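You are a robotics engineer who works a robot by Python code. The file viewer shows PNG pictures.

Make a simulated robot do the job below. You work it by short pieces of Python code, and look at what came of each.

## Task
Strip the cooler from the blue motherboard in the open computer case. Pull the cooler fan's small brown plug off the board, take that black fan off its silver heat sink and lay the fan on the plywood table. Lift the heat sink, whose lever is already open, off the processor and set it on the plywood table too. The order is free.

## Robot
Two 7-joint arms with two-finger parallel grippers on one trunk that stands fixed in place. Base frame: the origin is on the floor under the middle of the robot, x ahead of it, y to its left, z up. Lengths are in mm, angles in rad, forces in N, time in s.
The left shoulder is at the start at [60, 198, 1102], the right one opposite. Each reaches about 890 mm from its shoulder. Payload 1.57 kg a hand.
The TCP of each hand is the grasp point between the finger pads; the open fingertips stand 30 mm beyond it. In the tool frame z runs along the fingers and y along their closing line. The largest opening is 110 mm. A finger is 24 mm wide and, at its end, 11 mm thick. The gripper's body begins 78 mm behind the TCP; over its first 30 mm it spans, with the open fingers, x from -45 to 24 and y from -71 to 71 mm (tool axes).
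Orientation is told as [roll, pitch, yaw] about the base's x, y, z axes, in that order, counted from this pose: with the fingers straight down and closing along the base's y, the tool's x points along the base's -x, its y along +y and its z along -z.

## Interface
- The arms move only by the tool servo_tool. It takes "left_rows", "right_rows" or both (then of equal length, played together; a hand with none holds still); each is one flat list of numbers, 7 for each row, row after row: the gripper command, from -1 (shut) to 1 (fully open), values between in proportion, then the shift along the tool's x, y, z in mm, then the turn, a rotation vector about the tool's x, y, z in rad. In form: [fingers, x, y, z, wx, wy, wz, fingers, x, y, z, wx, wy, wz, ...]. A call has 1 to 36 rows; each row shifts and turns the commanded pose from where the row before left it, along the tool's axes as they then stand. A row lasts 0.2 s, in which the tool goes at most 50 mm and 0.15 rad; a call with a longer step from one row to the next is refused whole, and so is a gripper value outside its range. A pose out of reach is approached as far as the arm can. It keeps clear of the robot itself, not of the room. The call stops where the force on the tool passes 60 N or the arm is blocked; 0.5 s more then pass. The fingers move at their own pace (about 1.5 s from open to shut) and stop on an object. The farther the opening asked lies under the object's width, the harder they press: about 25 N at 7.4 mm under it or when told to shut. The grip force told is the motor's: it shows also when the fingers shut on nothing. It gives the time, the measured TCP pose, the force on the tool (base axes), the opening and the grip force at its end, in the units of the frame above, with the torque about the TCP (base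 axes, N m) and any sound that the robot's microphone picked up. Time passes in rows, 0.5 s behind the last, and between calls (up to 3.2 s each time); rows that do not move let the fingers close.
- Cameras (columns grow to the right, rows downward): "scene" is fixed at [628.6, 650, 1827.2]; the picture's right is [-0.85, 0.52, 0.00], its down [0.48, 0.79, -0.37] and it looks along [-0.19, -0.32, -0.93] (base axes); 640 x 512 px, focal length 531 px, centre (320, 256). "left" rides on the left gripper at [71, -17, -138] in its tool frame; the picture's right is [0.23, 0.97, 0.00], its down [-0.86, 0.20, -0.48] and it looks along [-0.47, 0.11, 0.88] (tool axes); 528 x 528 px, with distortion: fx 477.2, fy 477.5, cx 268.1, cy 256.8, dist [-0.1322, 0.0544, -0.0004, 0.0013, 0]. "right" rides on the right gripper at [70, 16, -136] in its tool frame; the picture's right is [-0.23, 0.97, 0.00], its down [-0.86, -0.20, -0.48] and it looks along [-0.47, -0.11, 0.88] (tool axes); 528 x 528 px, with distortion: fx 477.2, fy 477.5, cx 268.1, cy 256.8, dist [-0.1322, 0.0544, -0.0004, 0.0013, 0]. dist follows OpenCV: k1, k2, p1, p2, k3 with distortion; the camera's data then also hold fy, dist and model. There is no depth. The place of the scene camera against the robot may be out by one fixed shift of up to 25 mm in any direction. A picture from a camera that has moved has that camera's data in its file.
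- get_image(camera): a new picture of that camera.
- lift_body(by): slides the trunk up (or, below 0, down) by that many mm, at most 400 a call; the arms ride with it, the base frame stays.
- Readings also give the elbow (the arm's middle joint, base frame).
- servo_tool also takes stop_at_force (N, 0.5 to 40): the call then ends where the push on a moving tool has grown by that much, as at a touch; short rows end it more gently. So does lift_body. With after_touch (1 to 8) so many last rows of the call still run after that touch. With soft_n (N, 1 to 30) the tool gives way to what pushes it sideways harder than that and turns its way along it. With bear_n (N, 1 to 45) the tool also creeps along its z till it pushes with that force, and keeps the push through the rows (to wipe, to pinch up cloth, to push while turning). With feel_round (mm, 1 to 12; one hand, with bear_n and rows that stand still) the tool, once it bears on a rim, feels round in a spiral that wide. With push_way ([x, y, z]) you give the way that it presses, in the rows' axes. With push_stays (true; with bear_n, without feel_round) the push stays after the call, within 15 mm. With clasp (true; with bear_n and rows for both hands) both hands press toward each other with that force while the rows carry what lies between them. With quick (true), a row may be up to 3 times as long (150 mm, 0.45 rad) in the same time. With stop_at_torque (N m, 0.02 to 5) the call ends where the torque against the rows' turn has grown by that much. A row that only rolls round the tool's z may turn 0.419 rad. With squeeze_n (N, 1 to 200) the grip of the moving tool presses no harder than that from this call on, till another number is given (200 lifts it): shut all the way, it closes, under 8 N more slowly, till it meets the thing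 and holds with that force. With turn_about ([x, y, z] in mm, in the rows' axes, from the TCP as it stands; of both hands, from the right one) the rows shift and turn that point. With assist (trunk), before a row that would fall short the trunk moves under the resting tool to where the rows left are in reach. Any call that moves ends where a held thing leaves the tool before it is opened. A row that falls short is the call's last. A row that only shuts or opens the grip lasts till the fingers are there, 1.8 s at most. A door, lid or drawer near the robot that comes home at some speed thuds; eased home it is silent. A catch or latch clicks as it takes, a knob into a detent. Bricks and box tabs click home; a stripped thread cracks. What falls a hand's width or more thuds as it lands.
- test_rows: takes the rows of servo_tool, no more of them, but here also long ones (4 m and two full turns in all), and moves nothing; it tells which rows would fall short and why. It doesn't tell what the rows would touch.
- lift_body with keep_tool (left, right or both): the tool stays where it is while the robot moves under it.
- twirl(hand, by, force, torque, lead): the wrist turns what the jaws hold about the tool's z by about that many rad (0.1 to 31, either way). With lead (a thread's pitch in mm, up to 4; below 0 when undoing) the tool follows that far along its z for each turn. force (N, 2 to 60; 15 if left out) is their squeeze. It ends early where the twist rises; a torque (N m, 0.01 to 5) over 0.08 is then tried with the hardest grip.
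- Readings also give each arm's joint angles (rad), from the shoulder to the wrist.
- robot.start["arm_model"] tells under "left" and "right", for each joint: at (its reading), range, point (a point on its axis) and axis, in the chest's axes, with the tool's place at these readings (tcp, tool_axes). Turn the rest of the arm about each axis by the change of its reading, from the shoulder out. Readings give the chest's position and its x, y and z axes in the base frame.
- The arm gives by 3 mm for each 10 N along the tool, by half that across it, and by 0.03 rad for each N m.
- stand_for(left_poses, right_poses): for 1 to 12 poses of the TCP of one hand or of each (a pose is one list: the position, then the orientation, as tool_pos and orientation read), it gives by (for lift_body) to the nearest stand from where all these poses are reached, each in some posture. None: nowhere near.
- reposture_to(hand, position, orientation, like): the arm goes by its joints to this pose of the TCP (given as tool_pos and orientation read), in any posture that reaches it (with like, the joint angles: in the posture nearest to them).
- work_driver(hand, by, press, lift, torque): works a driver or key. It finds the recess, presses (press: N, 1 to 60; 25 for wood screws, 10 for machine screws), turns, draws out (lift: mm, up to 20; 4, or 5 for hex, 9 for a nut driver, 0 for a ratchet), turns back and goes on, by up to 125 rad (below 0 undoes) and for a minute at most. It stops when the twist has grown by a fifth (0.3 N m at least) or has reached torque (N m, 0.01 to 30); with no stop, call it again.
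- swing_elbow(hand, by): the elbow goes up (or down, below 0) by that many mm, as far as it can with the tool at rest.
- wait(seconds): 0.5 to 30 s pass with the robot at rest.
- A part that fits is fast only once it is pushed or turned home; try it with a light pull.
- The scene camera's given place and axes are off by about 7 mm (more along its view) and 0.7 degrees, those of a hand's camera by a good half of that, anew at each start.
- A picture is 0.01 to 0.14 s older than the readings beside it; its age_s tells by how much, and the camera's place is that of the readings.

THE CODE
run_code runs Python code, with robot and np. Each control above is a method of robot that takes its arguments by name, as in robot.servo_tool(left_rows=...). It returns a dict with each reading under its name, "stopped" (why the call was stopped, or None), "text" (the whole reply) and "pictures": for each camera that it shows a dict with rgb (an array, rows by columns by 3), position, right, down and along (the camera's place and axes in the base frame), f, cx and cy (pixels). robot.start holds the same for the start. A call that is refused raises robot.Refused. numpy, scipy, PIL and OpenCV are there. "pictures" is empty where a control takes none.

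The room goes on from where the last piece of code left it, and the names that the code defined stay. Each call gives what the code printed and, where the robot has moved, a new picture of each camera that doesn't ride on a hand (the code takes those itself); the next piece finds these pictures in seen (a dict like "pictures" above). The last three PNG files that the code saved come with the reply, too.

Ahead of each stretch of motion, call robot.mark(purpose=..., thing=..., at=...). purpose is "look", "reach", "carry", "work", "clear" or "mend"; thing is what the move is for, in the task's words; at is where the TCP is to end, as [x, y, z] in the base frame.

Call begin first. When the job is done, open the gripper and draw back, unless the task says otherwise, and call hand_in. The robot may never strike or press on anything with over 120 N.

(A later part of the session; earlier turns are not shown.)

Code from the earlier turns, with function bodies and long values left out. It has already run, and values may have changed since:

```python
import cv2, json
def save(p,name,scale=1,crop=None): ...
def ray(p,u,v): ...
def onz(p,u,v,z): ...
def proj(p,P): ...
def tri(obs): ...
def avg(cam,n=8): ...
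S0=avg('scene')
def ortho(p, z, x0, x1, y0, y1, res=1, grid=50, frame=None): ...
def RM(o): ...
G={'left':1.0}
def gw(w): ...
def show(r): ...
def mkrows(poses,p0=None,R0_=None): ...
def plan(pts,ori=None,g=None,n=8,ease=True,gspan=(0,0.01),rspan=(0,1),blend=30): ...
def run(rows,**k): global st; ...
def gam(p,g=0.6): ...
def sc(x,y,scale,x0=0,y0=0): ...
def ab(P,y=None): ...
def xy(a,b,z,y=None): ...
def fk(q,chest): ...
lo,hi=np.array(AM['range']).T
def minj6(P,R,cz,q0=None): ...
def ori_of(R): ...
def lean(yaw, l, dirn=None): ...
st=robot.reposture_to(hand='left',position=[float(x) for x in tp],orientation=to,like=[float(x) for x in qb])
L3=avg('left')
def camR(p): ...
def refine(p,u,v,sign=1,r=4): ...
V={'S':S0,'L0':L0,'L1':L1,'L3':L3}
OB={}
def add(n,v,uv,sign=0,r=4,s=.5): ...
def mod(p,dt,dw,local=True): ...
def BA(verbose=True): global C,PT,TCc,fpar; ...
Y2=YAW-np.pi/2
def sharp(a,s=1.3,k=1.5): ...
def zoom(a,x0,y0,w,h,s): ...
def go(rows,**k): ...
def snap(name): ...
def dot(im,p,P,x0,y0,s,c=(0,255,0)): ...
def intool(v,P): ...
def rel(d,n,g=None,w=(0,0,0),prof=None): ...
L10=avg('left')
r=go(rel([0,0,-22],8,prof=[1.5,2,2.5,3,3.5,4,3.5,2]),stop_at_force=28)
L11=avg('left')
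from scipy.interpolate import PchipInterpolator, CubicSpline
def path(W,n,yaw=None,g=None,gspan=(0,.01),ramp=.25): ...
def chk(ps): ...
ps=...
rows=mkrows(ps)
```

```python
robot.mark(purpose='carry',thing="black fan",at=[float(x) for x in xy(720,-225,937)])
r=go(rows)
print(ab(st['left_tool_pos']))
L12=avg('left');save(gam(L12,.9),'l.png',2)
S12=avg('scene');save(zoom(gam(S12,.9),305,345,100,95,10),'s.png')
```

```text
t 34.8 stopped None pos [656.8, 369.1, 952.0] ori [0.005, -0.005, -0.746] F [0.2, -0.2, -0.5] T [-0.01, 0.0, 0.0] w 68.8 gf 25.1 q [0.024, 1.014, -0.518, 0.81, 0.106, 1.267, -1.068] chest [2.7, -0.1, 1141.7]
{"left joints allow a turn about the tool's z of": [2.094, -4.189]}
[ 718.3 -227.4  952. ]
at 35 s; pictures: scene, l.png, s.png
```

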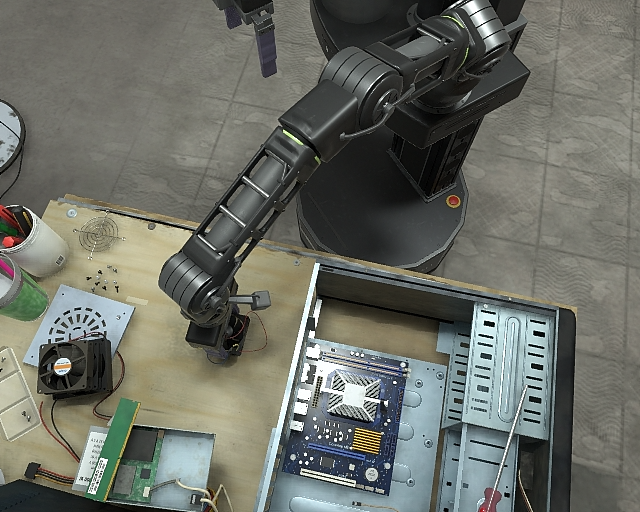

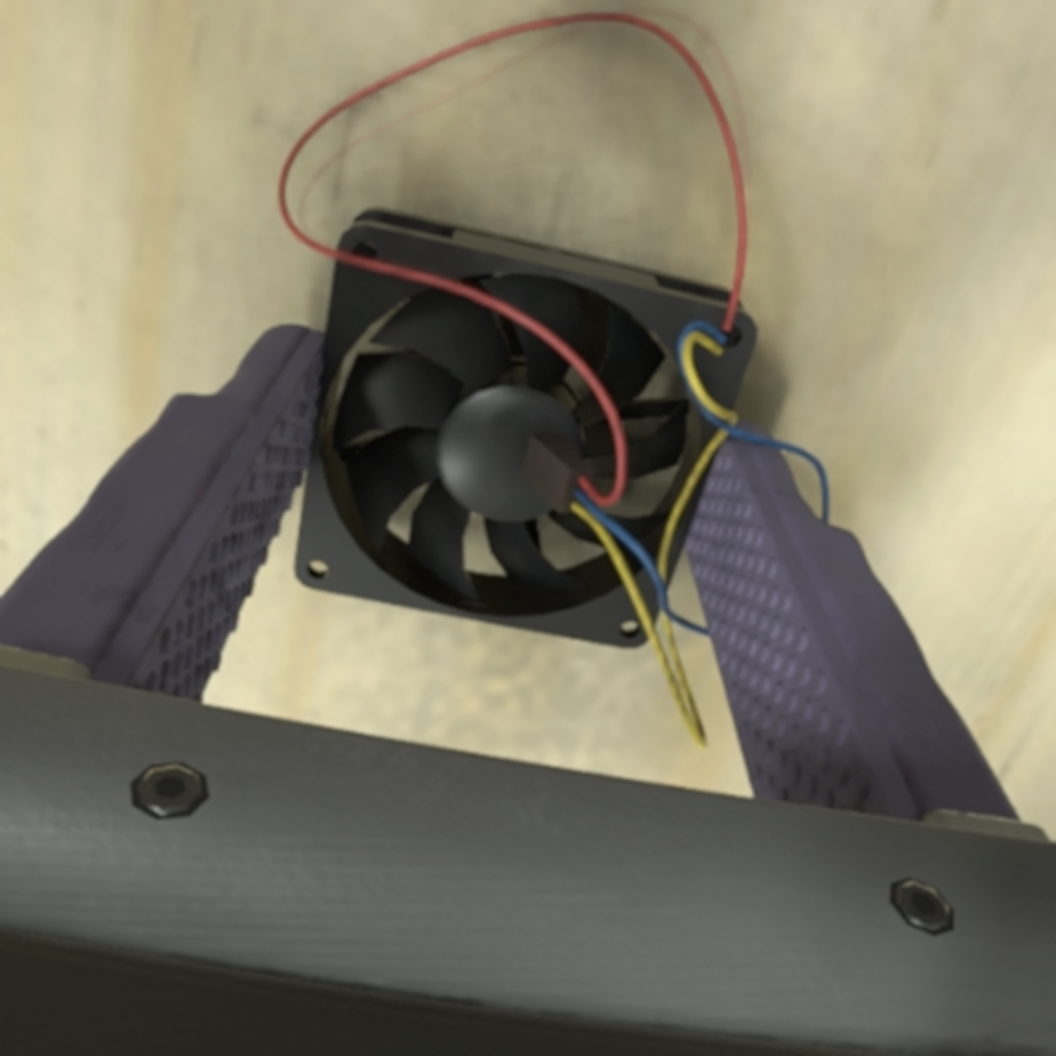

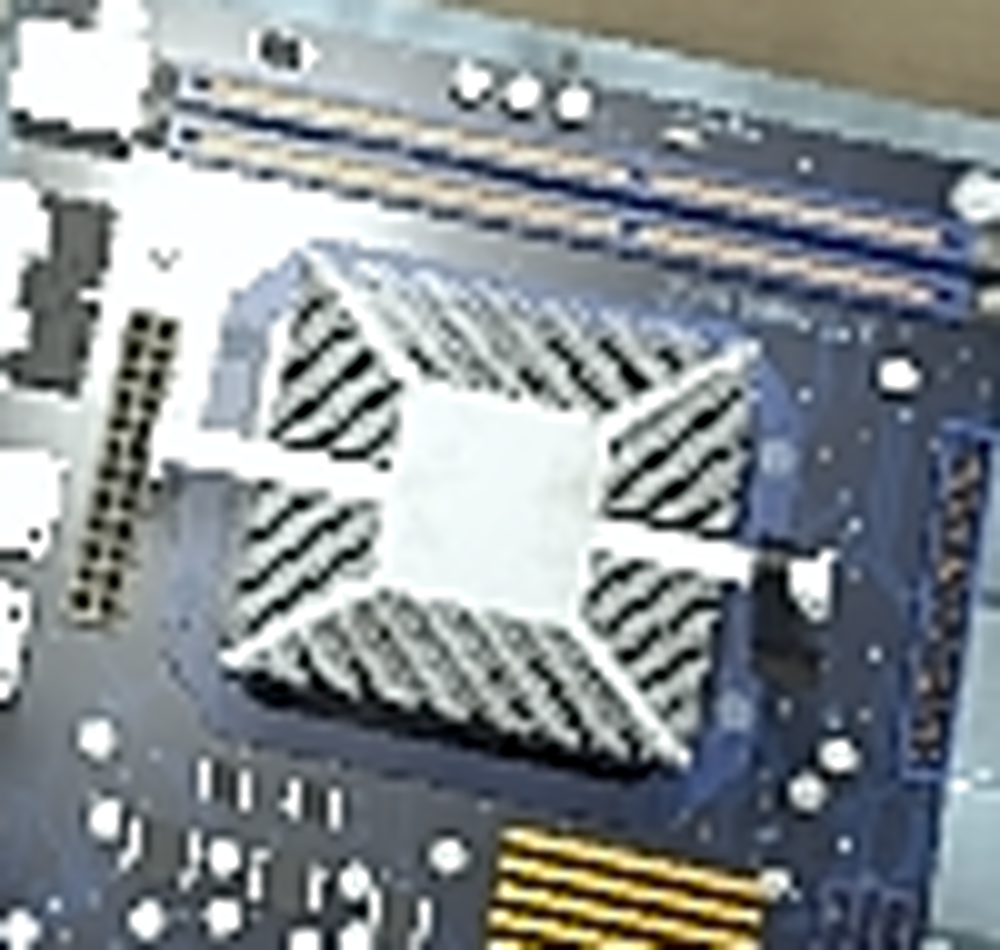

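```python
r=go(rel([0,0,24],12,prof=[3,4,3,2,1.5,1.5,1.5,1.5,1.5,1.5,1.5,1.5]),stop_at_force=2.5)
print(ab(st['left_tool_pos']))
L13=avg('left');save(gam(L13,.9),'l.png',2)
```

```text
t 36.9 stopped stopped in row 6 (left hand): the force on the tool changed by as much as was asked; the commanded pose now lies on the row's line, as far along as the tool got pos [656.4, 369.9, 942.0] ori [0.004, -0.005, -0.746] F [-0.6, -0.4, 0.2] T [-0.01, 0.05, 0.03] w 68.8 gf 24.5 q [0.031, 1.025, -0.513, 0.822, 0.106, 1.244, -1.07] chest [2.6, -0.1, 1141.6]
{"left joints allow a turn about the tool's z of": [2.094, -4.363], 'stopped in row 6 (left hand)': "the force on the tool changed by as much as was asked; the commanded pose now lies on the row's line, as far along as the tool got"}
[ 718.6 -226.5  942. ]
at 37 s; pictures: scene, l.png
```

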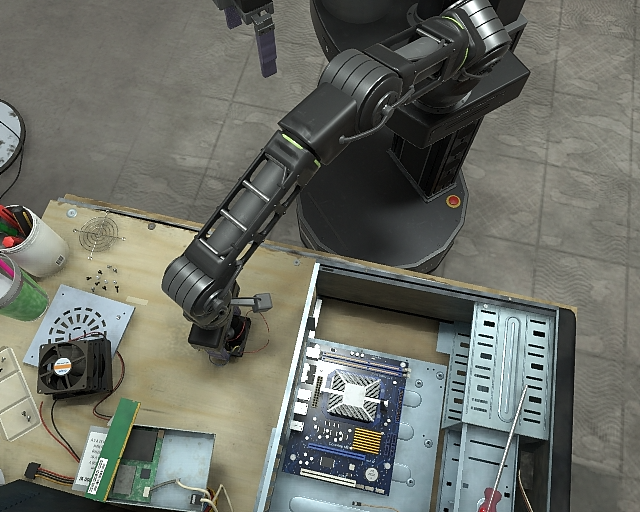

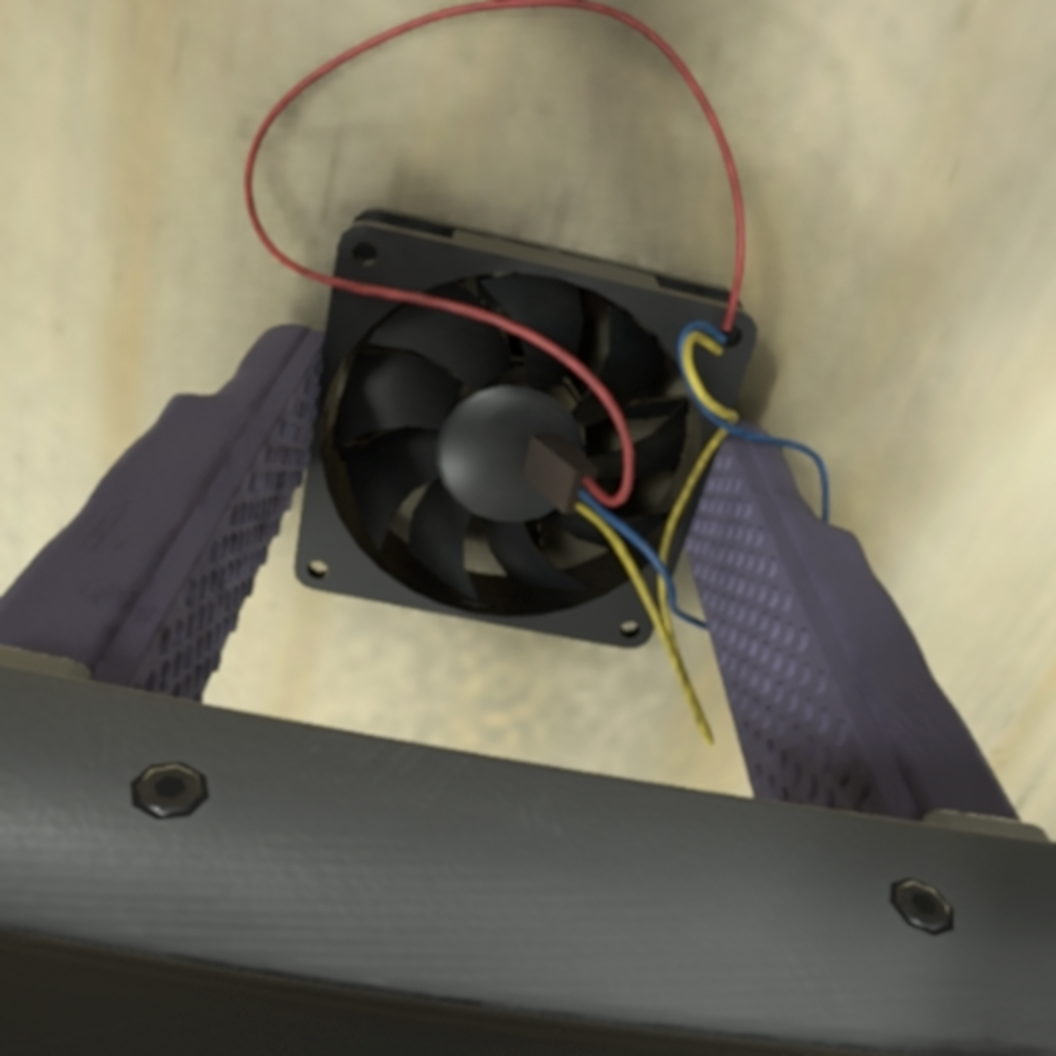

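```python
robot.mark(purpose='clear',thing="black fan",at=[float(x) for x in xy(712,-226,1020)])
ps=path([0,(718.5,-226.5,980,.01),(712,-226,1020,.06)],6,g=gw(86),ramp=.5)
r=go([gw(86),0,0,0,0,0,0]+mkrows(ps))
print(ab(st['left_tool_pos']))
L14=snap('L14');del V['L14'];save(gam(L14,.9),'l.png',2)
Sx=dict(C['S']);Sx['rgb']=S12['rgb']
for uv in [(305,250),(752,347),(688,760),(228,660)]: print(ab(onz(Sx,*sc(*uv,10,305,345),963.7)))
```

```text
t 39.2 stopped None pos [651.3, 366.6, 1018.7] ori [0.046, -0.029, -0.755] F [-0.7, 0.0, 0.5] T [-0.01, 0.0, 0.01] w 85.9 gf 0.1 q [-0.047, 0.866, -0.527, 0.901, 0.063, 1.283, -1.059] chest [2.7, -0.1, 1141.6]
{"left joints allow a turn about the tool's z of": [2.094, -4.363]}
[ 712.7 -225.1 1018.7]
[750.1 -25.3 963.7]
[750.7  49.5 963.7]
[816.9  50.1 963.7]
[816.7 -24.8 963.7]
at 39 s; pictures: scene, l.png
```

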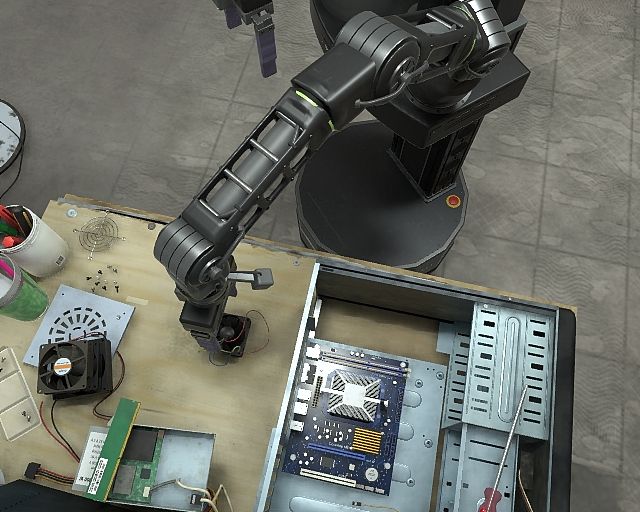

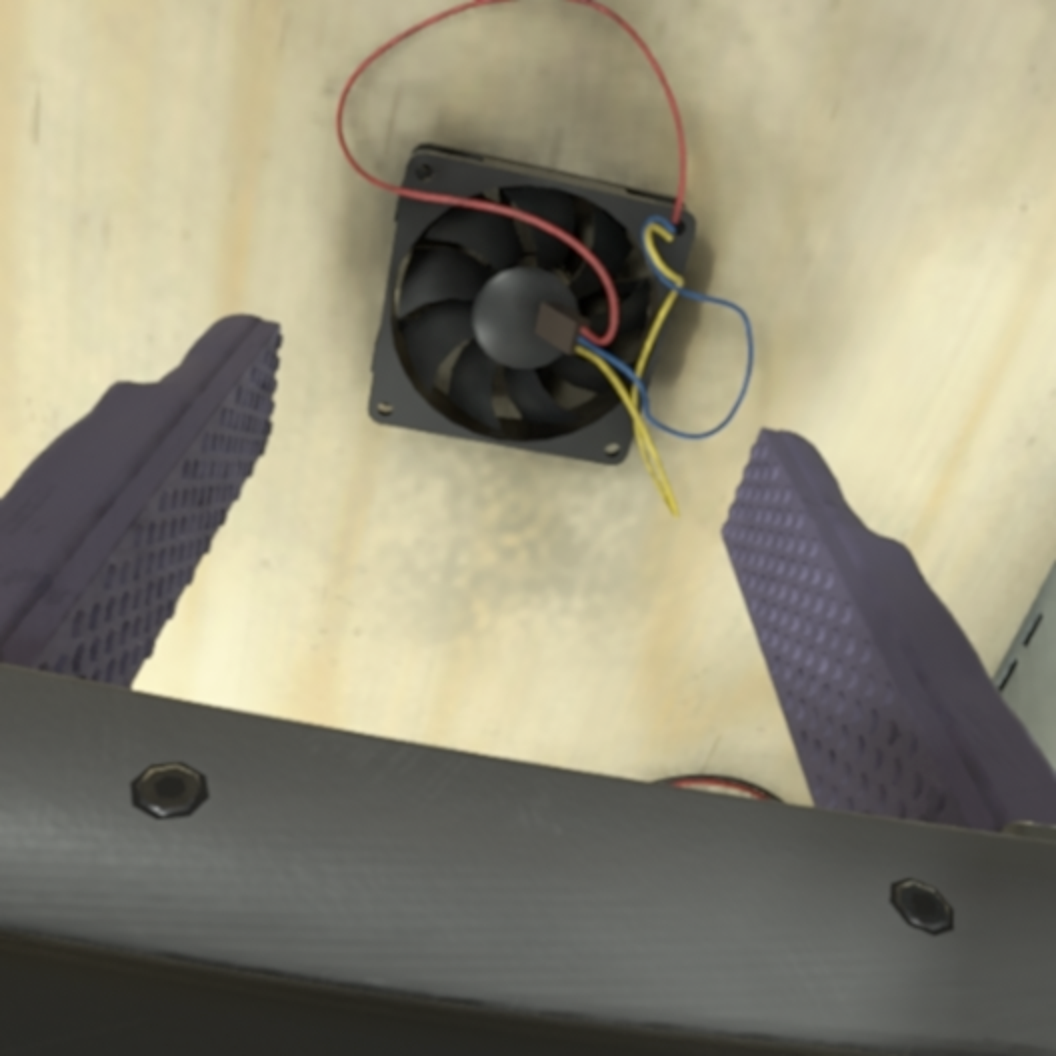

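```python
robot.mark(purpose='reach',thing="silver heat sink",at=[float(x) for x in xy(783.7,12.4,972)])
ps=path([.055,(672,-215,1090,.12),(648,-170,1135,.13),(648,-90,1150,.12),(690,-5,1135,.12),(750,12,1072,.08),(778,12.4,1028,.02),(783.7,12.4,1002,0)],21)
rows=mkrows(ps)
print([ab(p[1]).round().tolist() for p in ps])
r=go(rows)
print(ab(st['left_tool_pos']))
L15=snap('L15');save(gam(L15,.8),'l.png',2.5)
```

```text
[[710.0, -225.0, 1023.0], [703.0, -225.0, 1035.0], [693.0, -223.0, 1052.0], [681.0, -219.0, 1073.0], [669.0, -213.0, 1095.0], [656.0, -196.0, 1117.0], [648.0, -173.0, 1134.0], [648.0, -147.0, 1142.0], [648.0, -118.0, 1148.0], [648.0, -89.0, 1150.0], [654.0, -59.0, 1148.0], [669.0, -29.0, 1144.0], [685.0, -8.0, 1137.0], [702.0, 1.0, 1126.0], [723.0, 8.0, 1105.0], [743.0, 12.0, 1081.0], [761.0, 12.0, 1058.0], [774.0, 12.0, 1037.0], [781.0, 12.0, 1019.0], [783.0, 12.0, 1006.0], [784.0, 12.0, 1002.0]]
t 43.9 stopped None pos [527.5, 580.3, 1002.8] ori [0.005, -0.001, -0.758] F [0.2, 0.6, -0.1] T [0.0, -0.01, 0.04] w 85.9 gf 0.1 q [0.305, 0.771, -0.635, 0.92, 0.178, 1.304, -1.52] chest [1.2, 1.6, 1142.7]
{"left joints allow a turn about the tool's z of": [1.571, -4.712]}
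[ 784.1   11.3 1002.8]
at 44 s; pictures: scene, l.png
```

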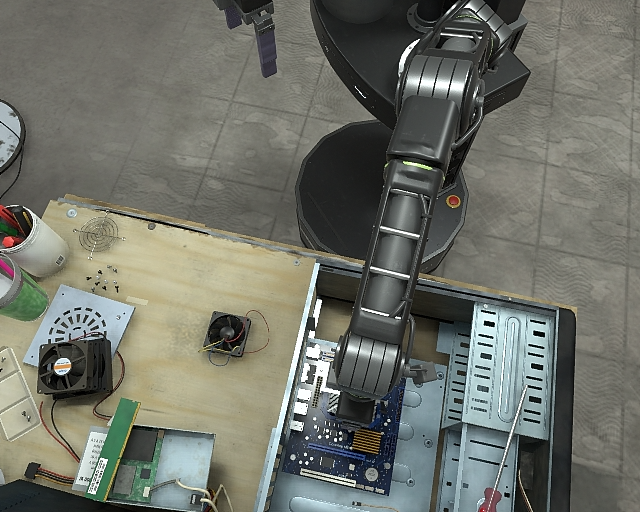

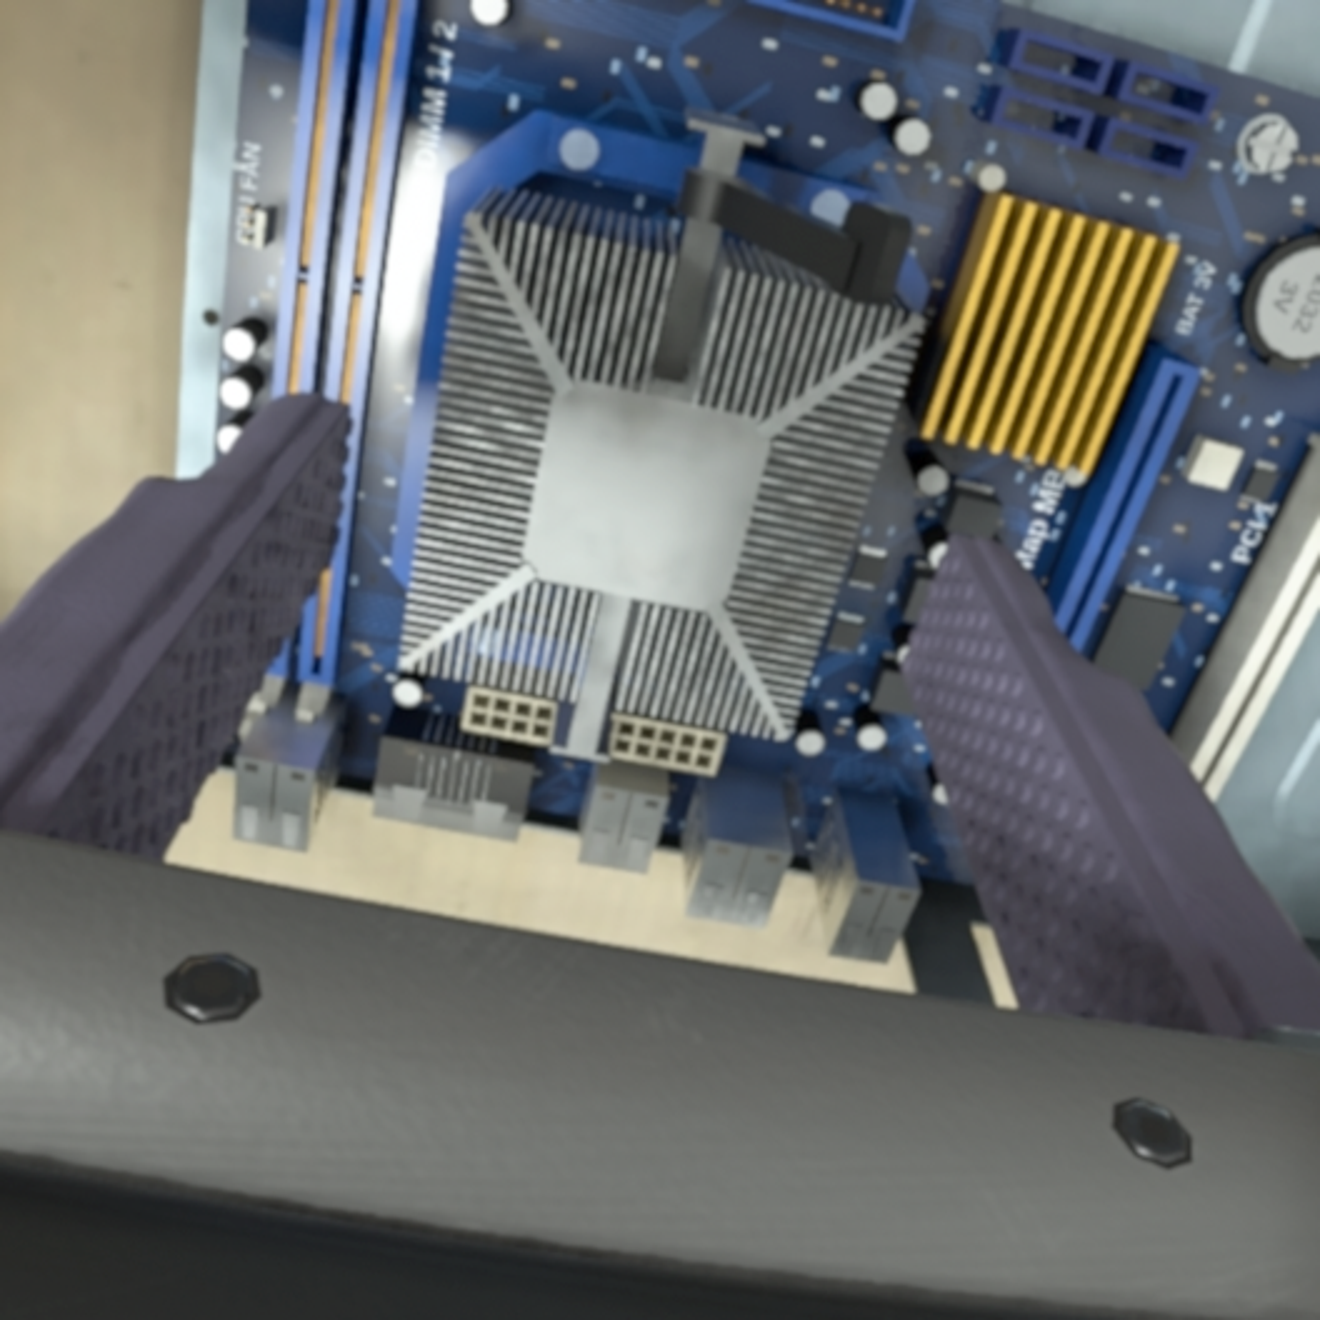

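```python
for nm,a,sg,r_ in [('cap2',(235,392),1,8),('hole2',(210,316),-1,4),('pin',(579,149),1,9),('pin2',(991,177),1,6)]:
    add(nm,'L15',sc(*a,2.5),sg,r_)
for i,(a,c) in enumerate([((402,667),(305,250)),((471,214),(752,347)),((921,320),(688,760)),((787,738),(228,660))]):
    add('k%d'%i,'L15',sc(*a,2.5),s=1);add('k%d'%i,'S',sc(*c,10,305,345),s=.7)
BA(False)
K=np.array([intool('L15',onz(C['L15'],*OB['k%d'%i]['L15'][0],963.7)) for i in range(4)]);print(K,K.mean(0),[ab(PT['k%d'%i]) for i in range(4)])
print('chipset top',ab(tri([(C['L15'],*sc(925,437,2.5)),(C['S'],*sc(355,880,10,320,340))])[0]))
```

```text
cost 25.462085577680032 129 mount [ 3.6 -0.6  4.7] [-0.6  7.4  4. ] scene [ -1.7  -9.4 -17.9] [-0.5 -2.6  0.6] finger [ 1.3 -0.5 -2.3]
L0 [ 0.1 -0.   0. ] [0.1 0.6 0.1]
L1 [-0.1  0.2  0.3] [-0.9  0.1 -0.3]
L3 [ 0.4  0.  -0.5] [0.1 1.  1.1]
L4 [-1.   0.3  0.4] [-0.7 -1.8 -0.8]
L5 [-0.2 -0.   0. ] [ 0.7 -0.   0.2]
L8 [ 0.3 -0.3 -0.1] [-0.3  0.6  0.1]
L9 [0.5 0.7 0.2] [-1.1  0.3  0.4]
L15 [-0.4 -0.6 -0.1] [ 1.4 -0.5 -0.3]
finger res [ 0.5 -0.2 -0.4  0.3 -0.9  0.2  0.3 -0.5  0.5 -0.1  1.2 -0.4]
[[-36.3 -33.5  39.3]
 [ 38.7 -33.4  39.2]
 [ 38.6  33.   39.5]
 [-35.8  33.5  39.6]] [ 1.3 -0.1 39.4] [array([750.5, -25.4, 963. ]), array([750.9,  49.6, 961.3]), array([817.2,  49.8, 964.8]), array([817.5, -24.7, 964.1])]
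chipset top [831.7  24.7 937.1]
at 44 s; pictures: none, as the robot has not moved
```

```python
r=go(rel([1.3,0,30],7,prof=[3,5,5,5,5,4.5,2.5]),stop_at_force=4)
print(ab(st['left_tool_pos']))
assert r['stopped'] is None
r=go([-1,0,0,0,0,0,0]*2)
L16=avg('left');save(gam(L16,.8),'l.png',2)
```

```text
t 45.7 stopped None pos [527.3, 581.0, 972.2] ori [0.005, -0.001, -0.758] F [0.7, 0.2, -0.6] T [0.0, -0.05, -0.01] w 85.9 gf 0.0 q [0.323, 0.803, -0.621, 0.953, 0.185, 1.237, -1.525] chest [1.2, 1.7, 1142.7]
{"left joints allow a turn about the tool's z of": [1.571, -4.712]}
[784.5  12.  972.2]
t 47.3 stopped None pos [527.6, 581.7, 972.3] ori [0.002, -0.001, -0.757] F [-1.7, -1.4, 0.8] T [0.07, -0.05, -0.02] w 67.6 gf 24.7 q [0.326, 0.806, -0.62, 0.946, 0.185, 1.246, -1.525] chest [0.8, 1.4, 1142.7]
{'left_mean force': [-1.22, -1.03, 0.6], 'right_mean force': [-0.04, -0.07, 0.02], "left joints allow a turn about the tool's z of": [1.571, -4.712]}
at 47 s; pictures: scene, l.png
```

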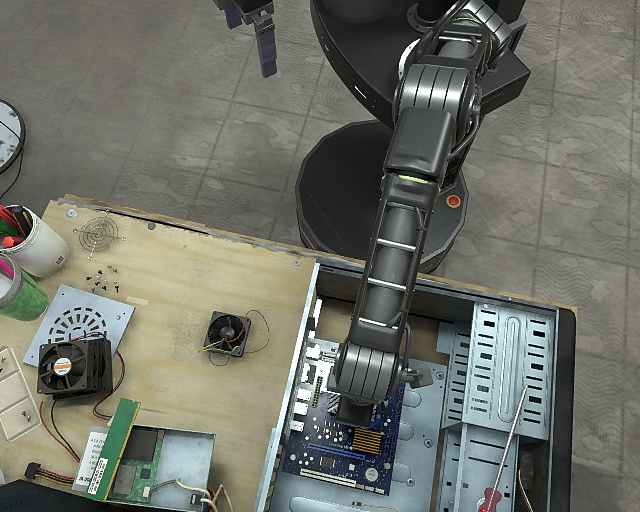

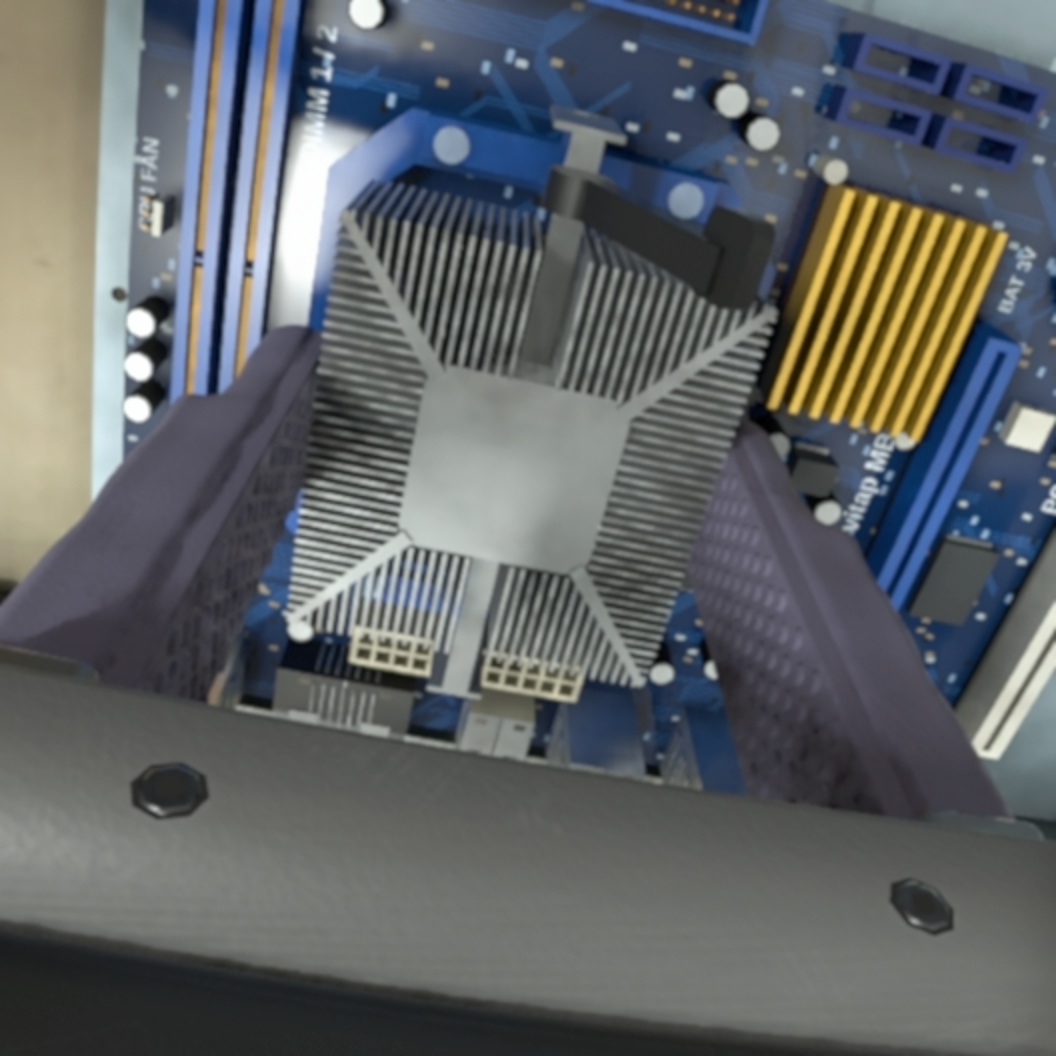

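```python
robot.mark(purpose='work',thing="silver heat sink",at=[float(x) for x in xy(784.5,12,1002)])
r=go(rel([0,0,-30],10,prof=[1.5,2,2,2.5,3,3.5,4.5,4.5,4,2.5]),stop_at_force=28)
print(ab(st['left_tool_pos']))
L17=avg('left');save(gam(L17,.8),'l.png',2)
```

```text
t 49.8 stopped None pos [526.9, 580.7, 1002.5] ori [0.0, -0.001, -0.757] F [-0.3, 1.2, -2.2] T [0.01, -0.01, -0.02] w 67.6 gf 24.5 q [0.318, 0.775, -0.621, 0.906, 0.171, 1.314, -1.518] chest [1.3, 1.7, 1142.7]
{"left joints allow a turn about the tool's z of": [1.571, -4.712], 'heard': 'pop'}
[ 784.    12.1 1002.5]
at 50 s; pictures: scene, l.png
```

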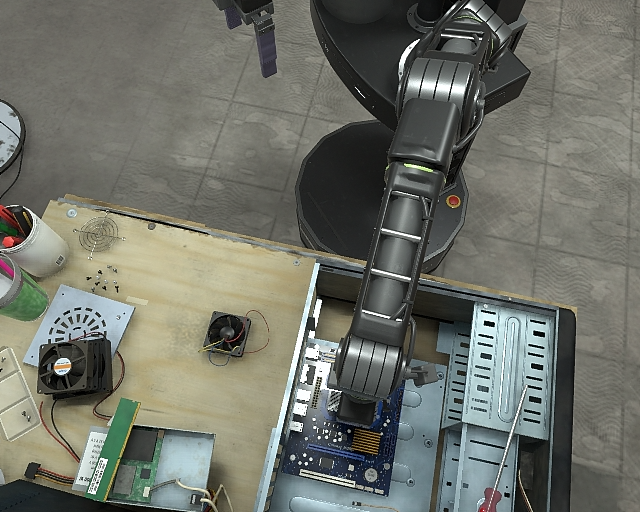

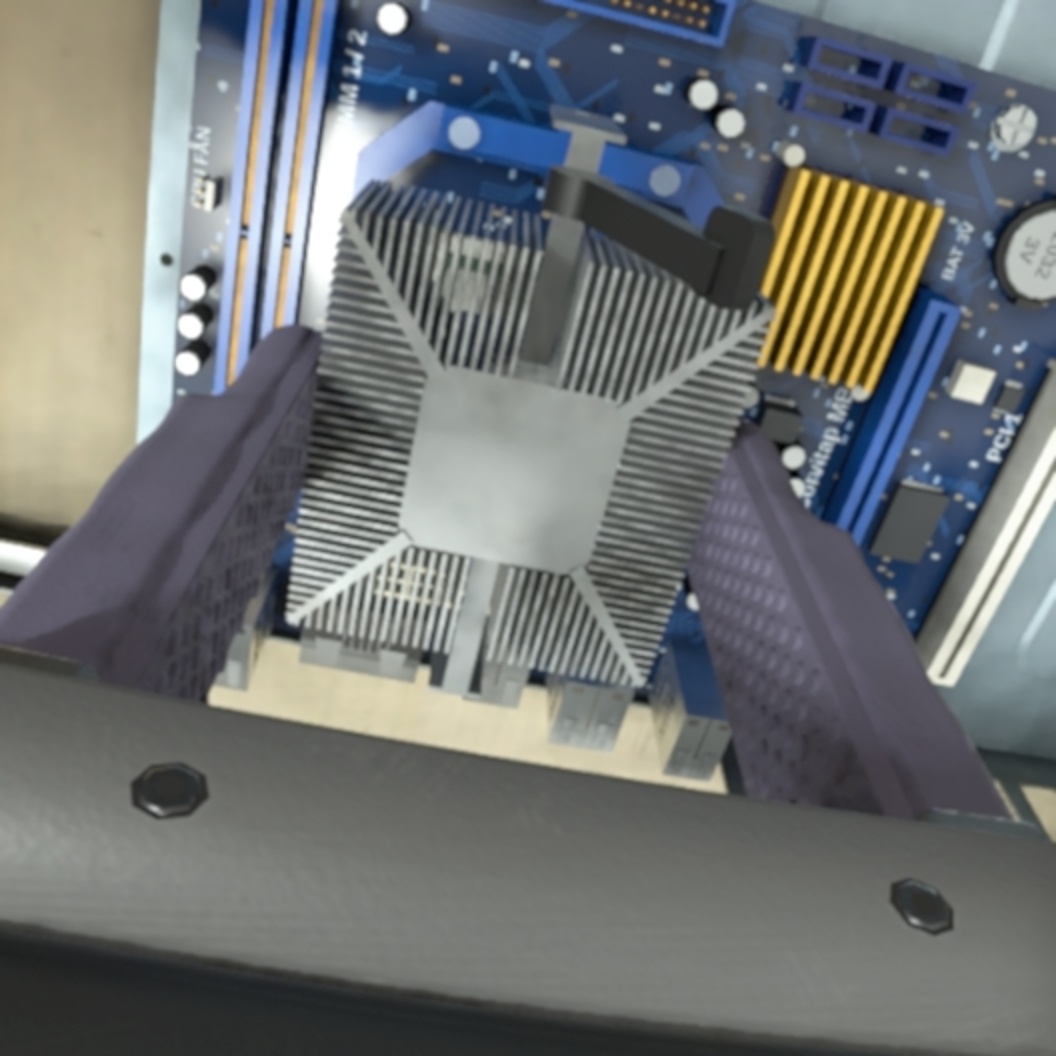

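```python
robot.mark(purpose='carry',thing="silver heat sink",at=[float(x) for x in xy(610,-230,944)])
ps=path([0,(776,12,1035,.025),(745,12,1085,.08),(690,5,1145,.11),(630,-90,1163,.11),(612,-195,1142,.10),(610,-228,1070,.03),(610,-230,1005,0),(610,-230,958,0)],27)
rows=mkrows(ps)
print([ab(p[1]).round().tolist() for p in ps])
r=go(rows)
print(ab(st['left_tool_pos']))
L18=avg('left');save(gam(L18,.9),'l.png',2)
S18=avg('scene');save(zoom(gam(S18,.9),305,345,100,95,8),'s.png')
```

```text
[[784.0, 12.0, 1006.0], [782.0, 12.0, 1015.0], [778.0, 12.0, 1029.0], [771.0, 12.0, 1046.0], [759.0, 12.0, 1066.0], [744.0, 12.0, 1087.0], [726.0, 11.0, 1110.0], [707.0, 9.0, 1132.0], [690.0, 5.0, 1145.0], [673.0, -6.0, 1152.0], [657.0, -28.0, 1157.0], [643.0, -56.0, 1161.0], [632.0, -83.0, 1163.0], [625.0, -109.0, 1162.0], [620.0, -138.0, 1159.0], [615.0, -166.0, 1153.0], [613.0, -189.0, 1145.0], [611.0, -205.0, 1133.0], [610.0, -218.0, 1108.0], [610.0, -227.0, 1079.0], [610.0, -229.0, 1053.0], [610.0, -230.0, 1027.0], [610.0, -230.0, 1004.0], [610.0, -230.0, 985.0], [610.0, -230.0, 970.0], [610.0, -230.0, 961.0], [610.0, -230.0, 958.0]]
t 55.5 stopped None pos [583.6, 287.9, 957.1] ori [0.001, -0.004, -0.749] F [-0.1, 0.3, -1.1] T [0.02, -0.01, -0.04] w 67.6 gf 24.4 q [-0.236, 0.716, -0.527, 1.44, -0.009, 0.991, -0.911] chest [1.9, 0.2, 1141.8]
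{"left joints allow a turn about the tool's z of": [2.443, -3.142]}
[ 609.  -229.4  957.1]
at 56 s; pictures: scene, l.png, s.png
```

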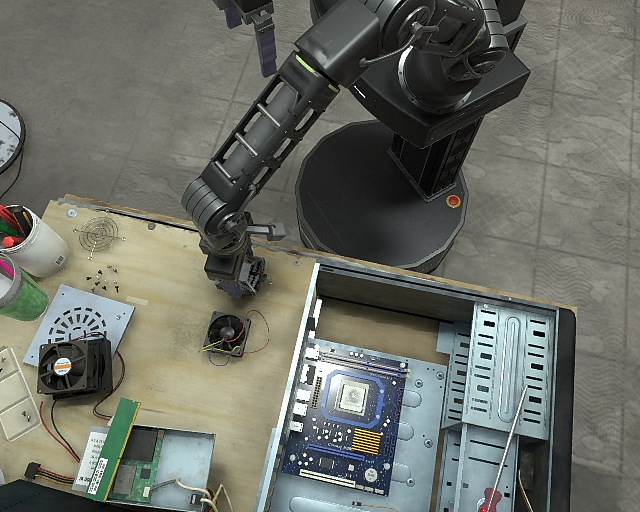

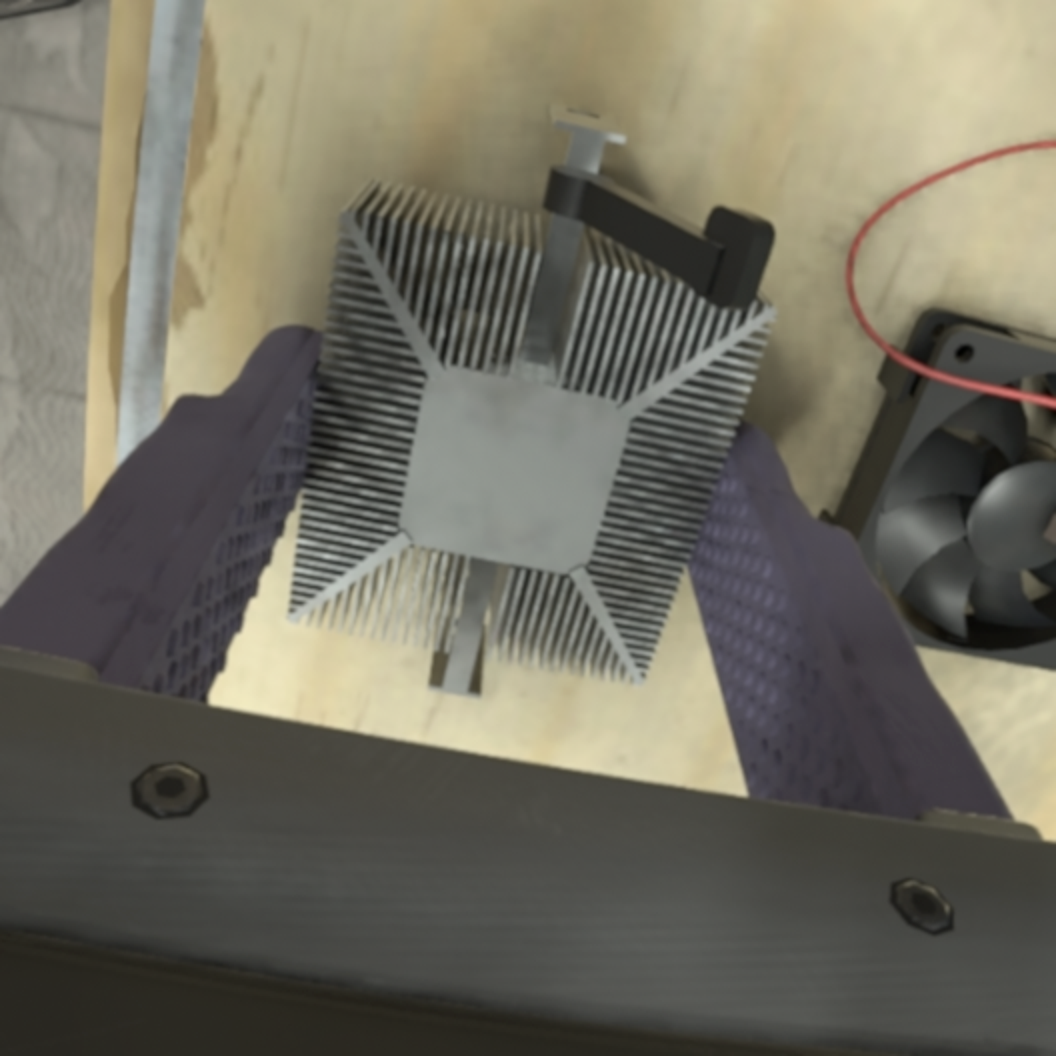

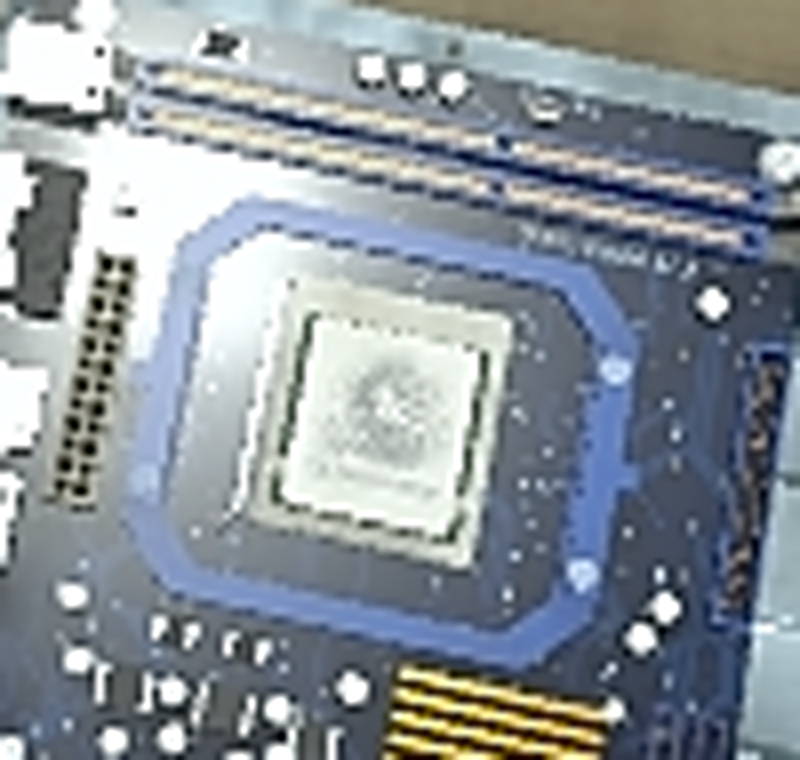

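```python
r=go(rel([0,0,21],12,prof=[2.5,3,2,1.5,1.5,1.5,1.5,1.5,1.5,1.5,1.5,1.5]),stop_at_force=3.5)
print(ab(st['left_tool_pos']))
```

```text
t 57.7 stopped stopped in row 8 (left hand): the force on the tool changed by as much as was asked; the commanded pose now lies on the row's line, as far along as the tool got pos [585.8, 289.1, 948.1] ori [0.003, -0.004, -0.749] F [0.4, -0.5, -1.6] T [0.01, 0.0, 0.0] w 67.6 gf 24.3 q [-0.223, 0.735, -0.52, 1.435, -0.005, 0.976, -0.915] chest [1.9, 0.2, 1141.8]
{"left joints allow a turn about the tool's z of": [2.443, -3.316], 'stopped in row 8 (left hand)': "the force on the tool changed by as much as was asked; the commanded pose now lies on the row's line, as far along as the tool got"}
[ 611.4 -230.2  948.1]
at 58 s; pictures: scene
```

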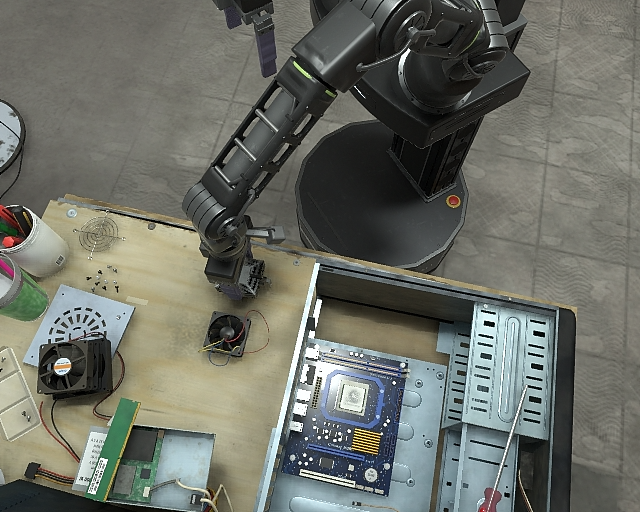

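```python
r=go([-1,0,0,1.2,0,0,0])
robot.mark(purpose='clear',thing="silver heat sink",at=[float(x) for x in xy(540,-215,1110)])
ps=path([0,(610.5,-230,1010,0),(595,-227,1065,0),(540,-215,1110,0)],9,ramp=.4)
ps=[(gw(86) if i<4 else 1.0,P,R) for i,(g,P,R) in enumerate(ps)]
r=go([gw(86),0,0,0,0,0,0]+mkrows(ps))
print(ab(st['left_tool_pos']))
L19=avg('left');save(gam(L19,.9),'l.png',2)
S19=avg('scene');save(zoom(gam(S19,.9),170,230,260,220,4),'s.png')
d=np.abs(cv2.GaussianBlur(S19['rgb'].astype(np.float32),(0,0),1)-cv2.GaussianBlur(S0['rgb'].astype(np.float32),(0,0),1))
save(np.clip(d*4,0,255).astype(np.uint8),'d.png',1.6)
```

```text
t 58.3 stopped None pos [585.8, 289.1, 947.9] ori [0.001, -0.002, -0.749] F [-1.0, -0.1, 0.7] T [-0.1, -0.03, -0.05] w 67.6 gf 24.7 q [-0.222, 0.737, -0.518, 1.431, -0.005, 0.977, -0.915] chest [1.5, 0.1, 1141.9]
{"left joints allow a turn about the tool's z of": [2.443, -3.316]}
t 61.5 stopped None pos [525.9, 247.7, 1106.6] ori [0.0, 0.004, -0.748] F [-0.2, 0.5, -0.9] T [0.02, 0.05, -0.02] w 109.4 gf 0.1 q [-0.485, 0.374, -0.546, 1.548, -0.171, 1.267, -0.726] chest [1.7, 1.4, 1142.4]
{"left joints allow a turn about the tool's z of": [2.443, -4.189]}
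[ 540.2 -214.7 1106.6]
at 62 s; pictures: scene, l.png, s.png, d.png
```

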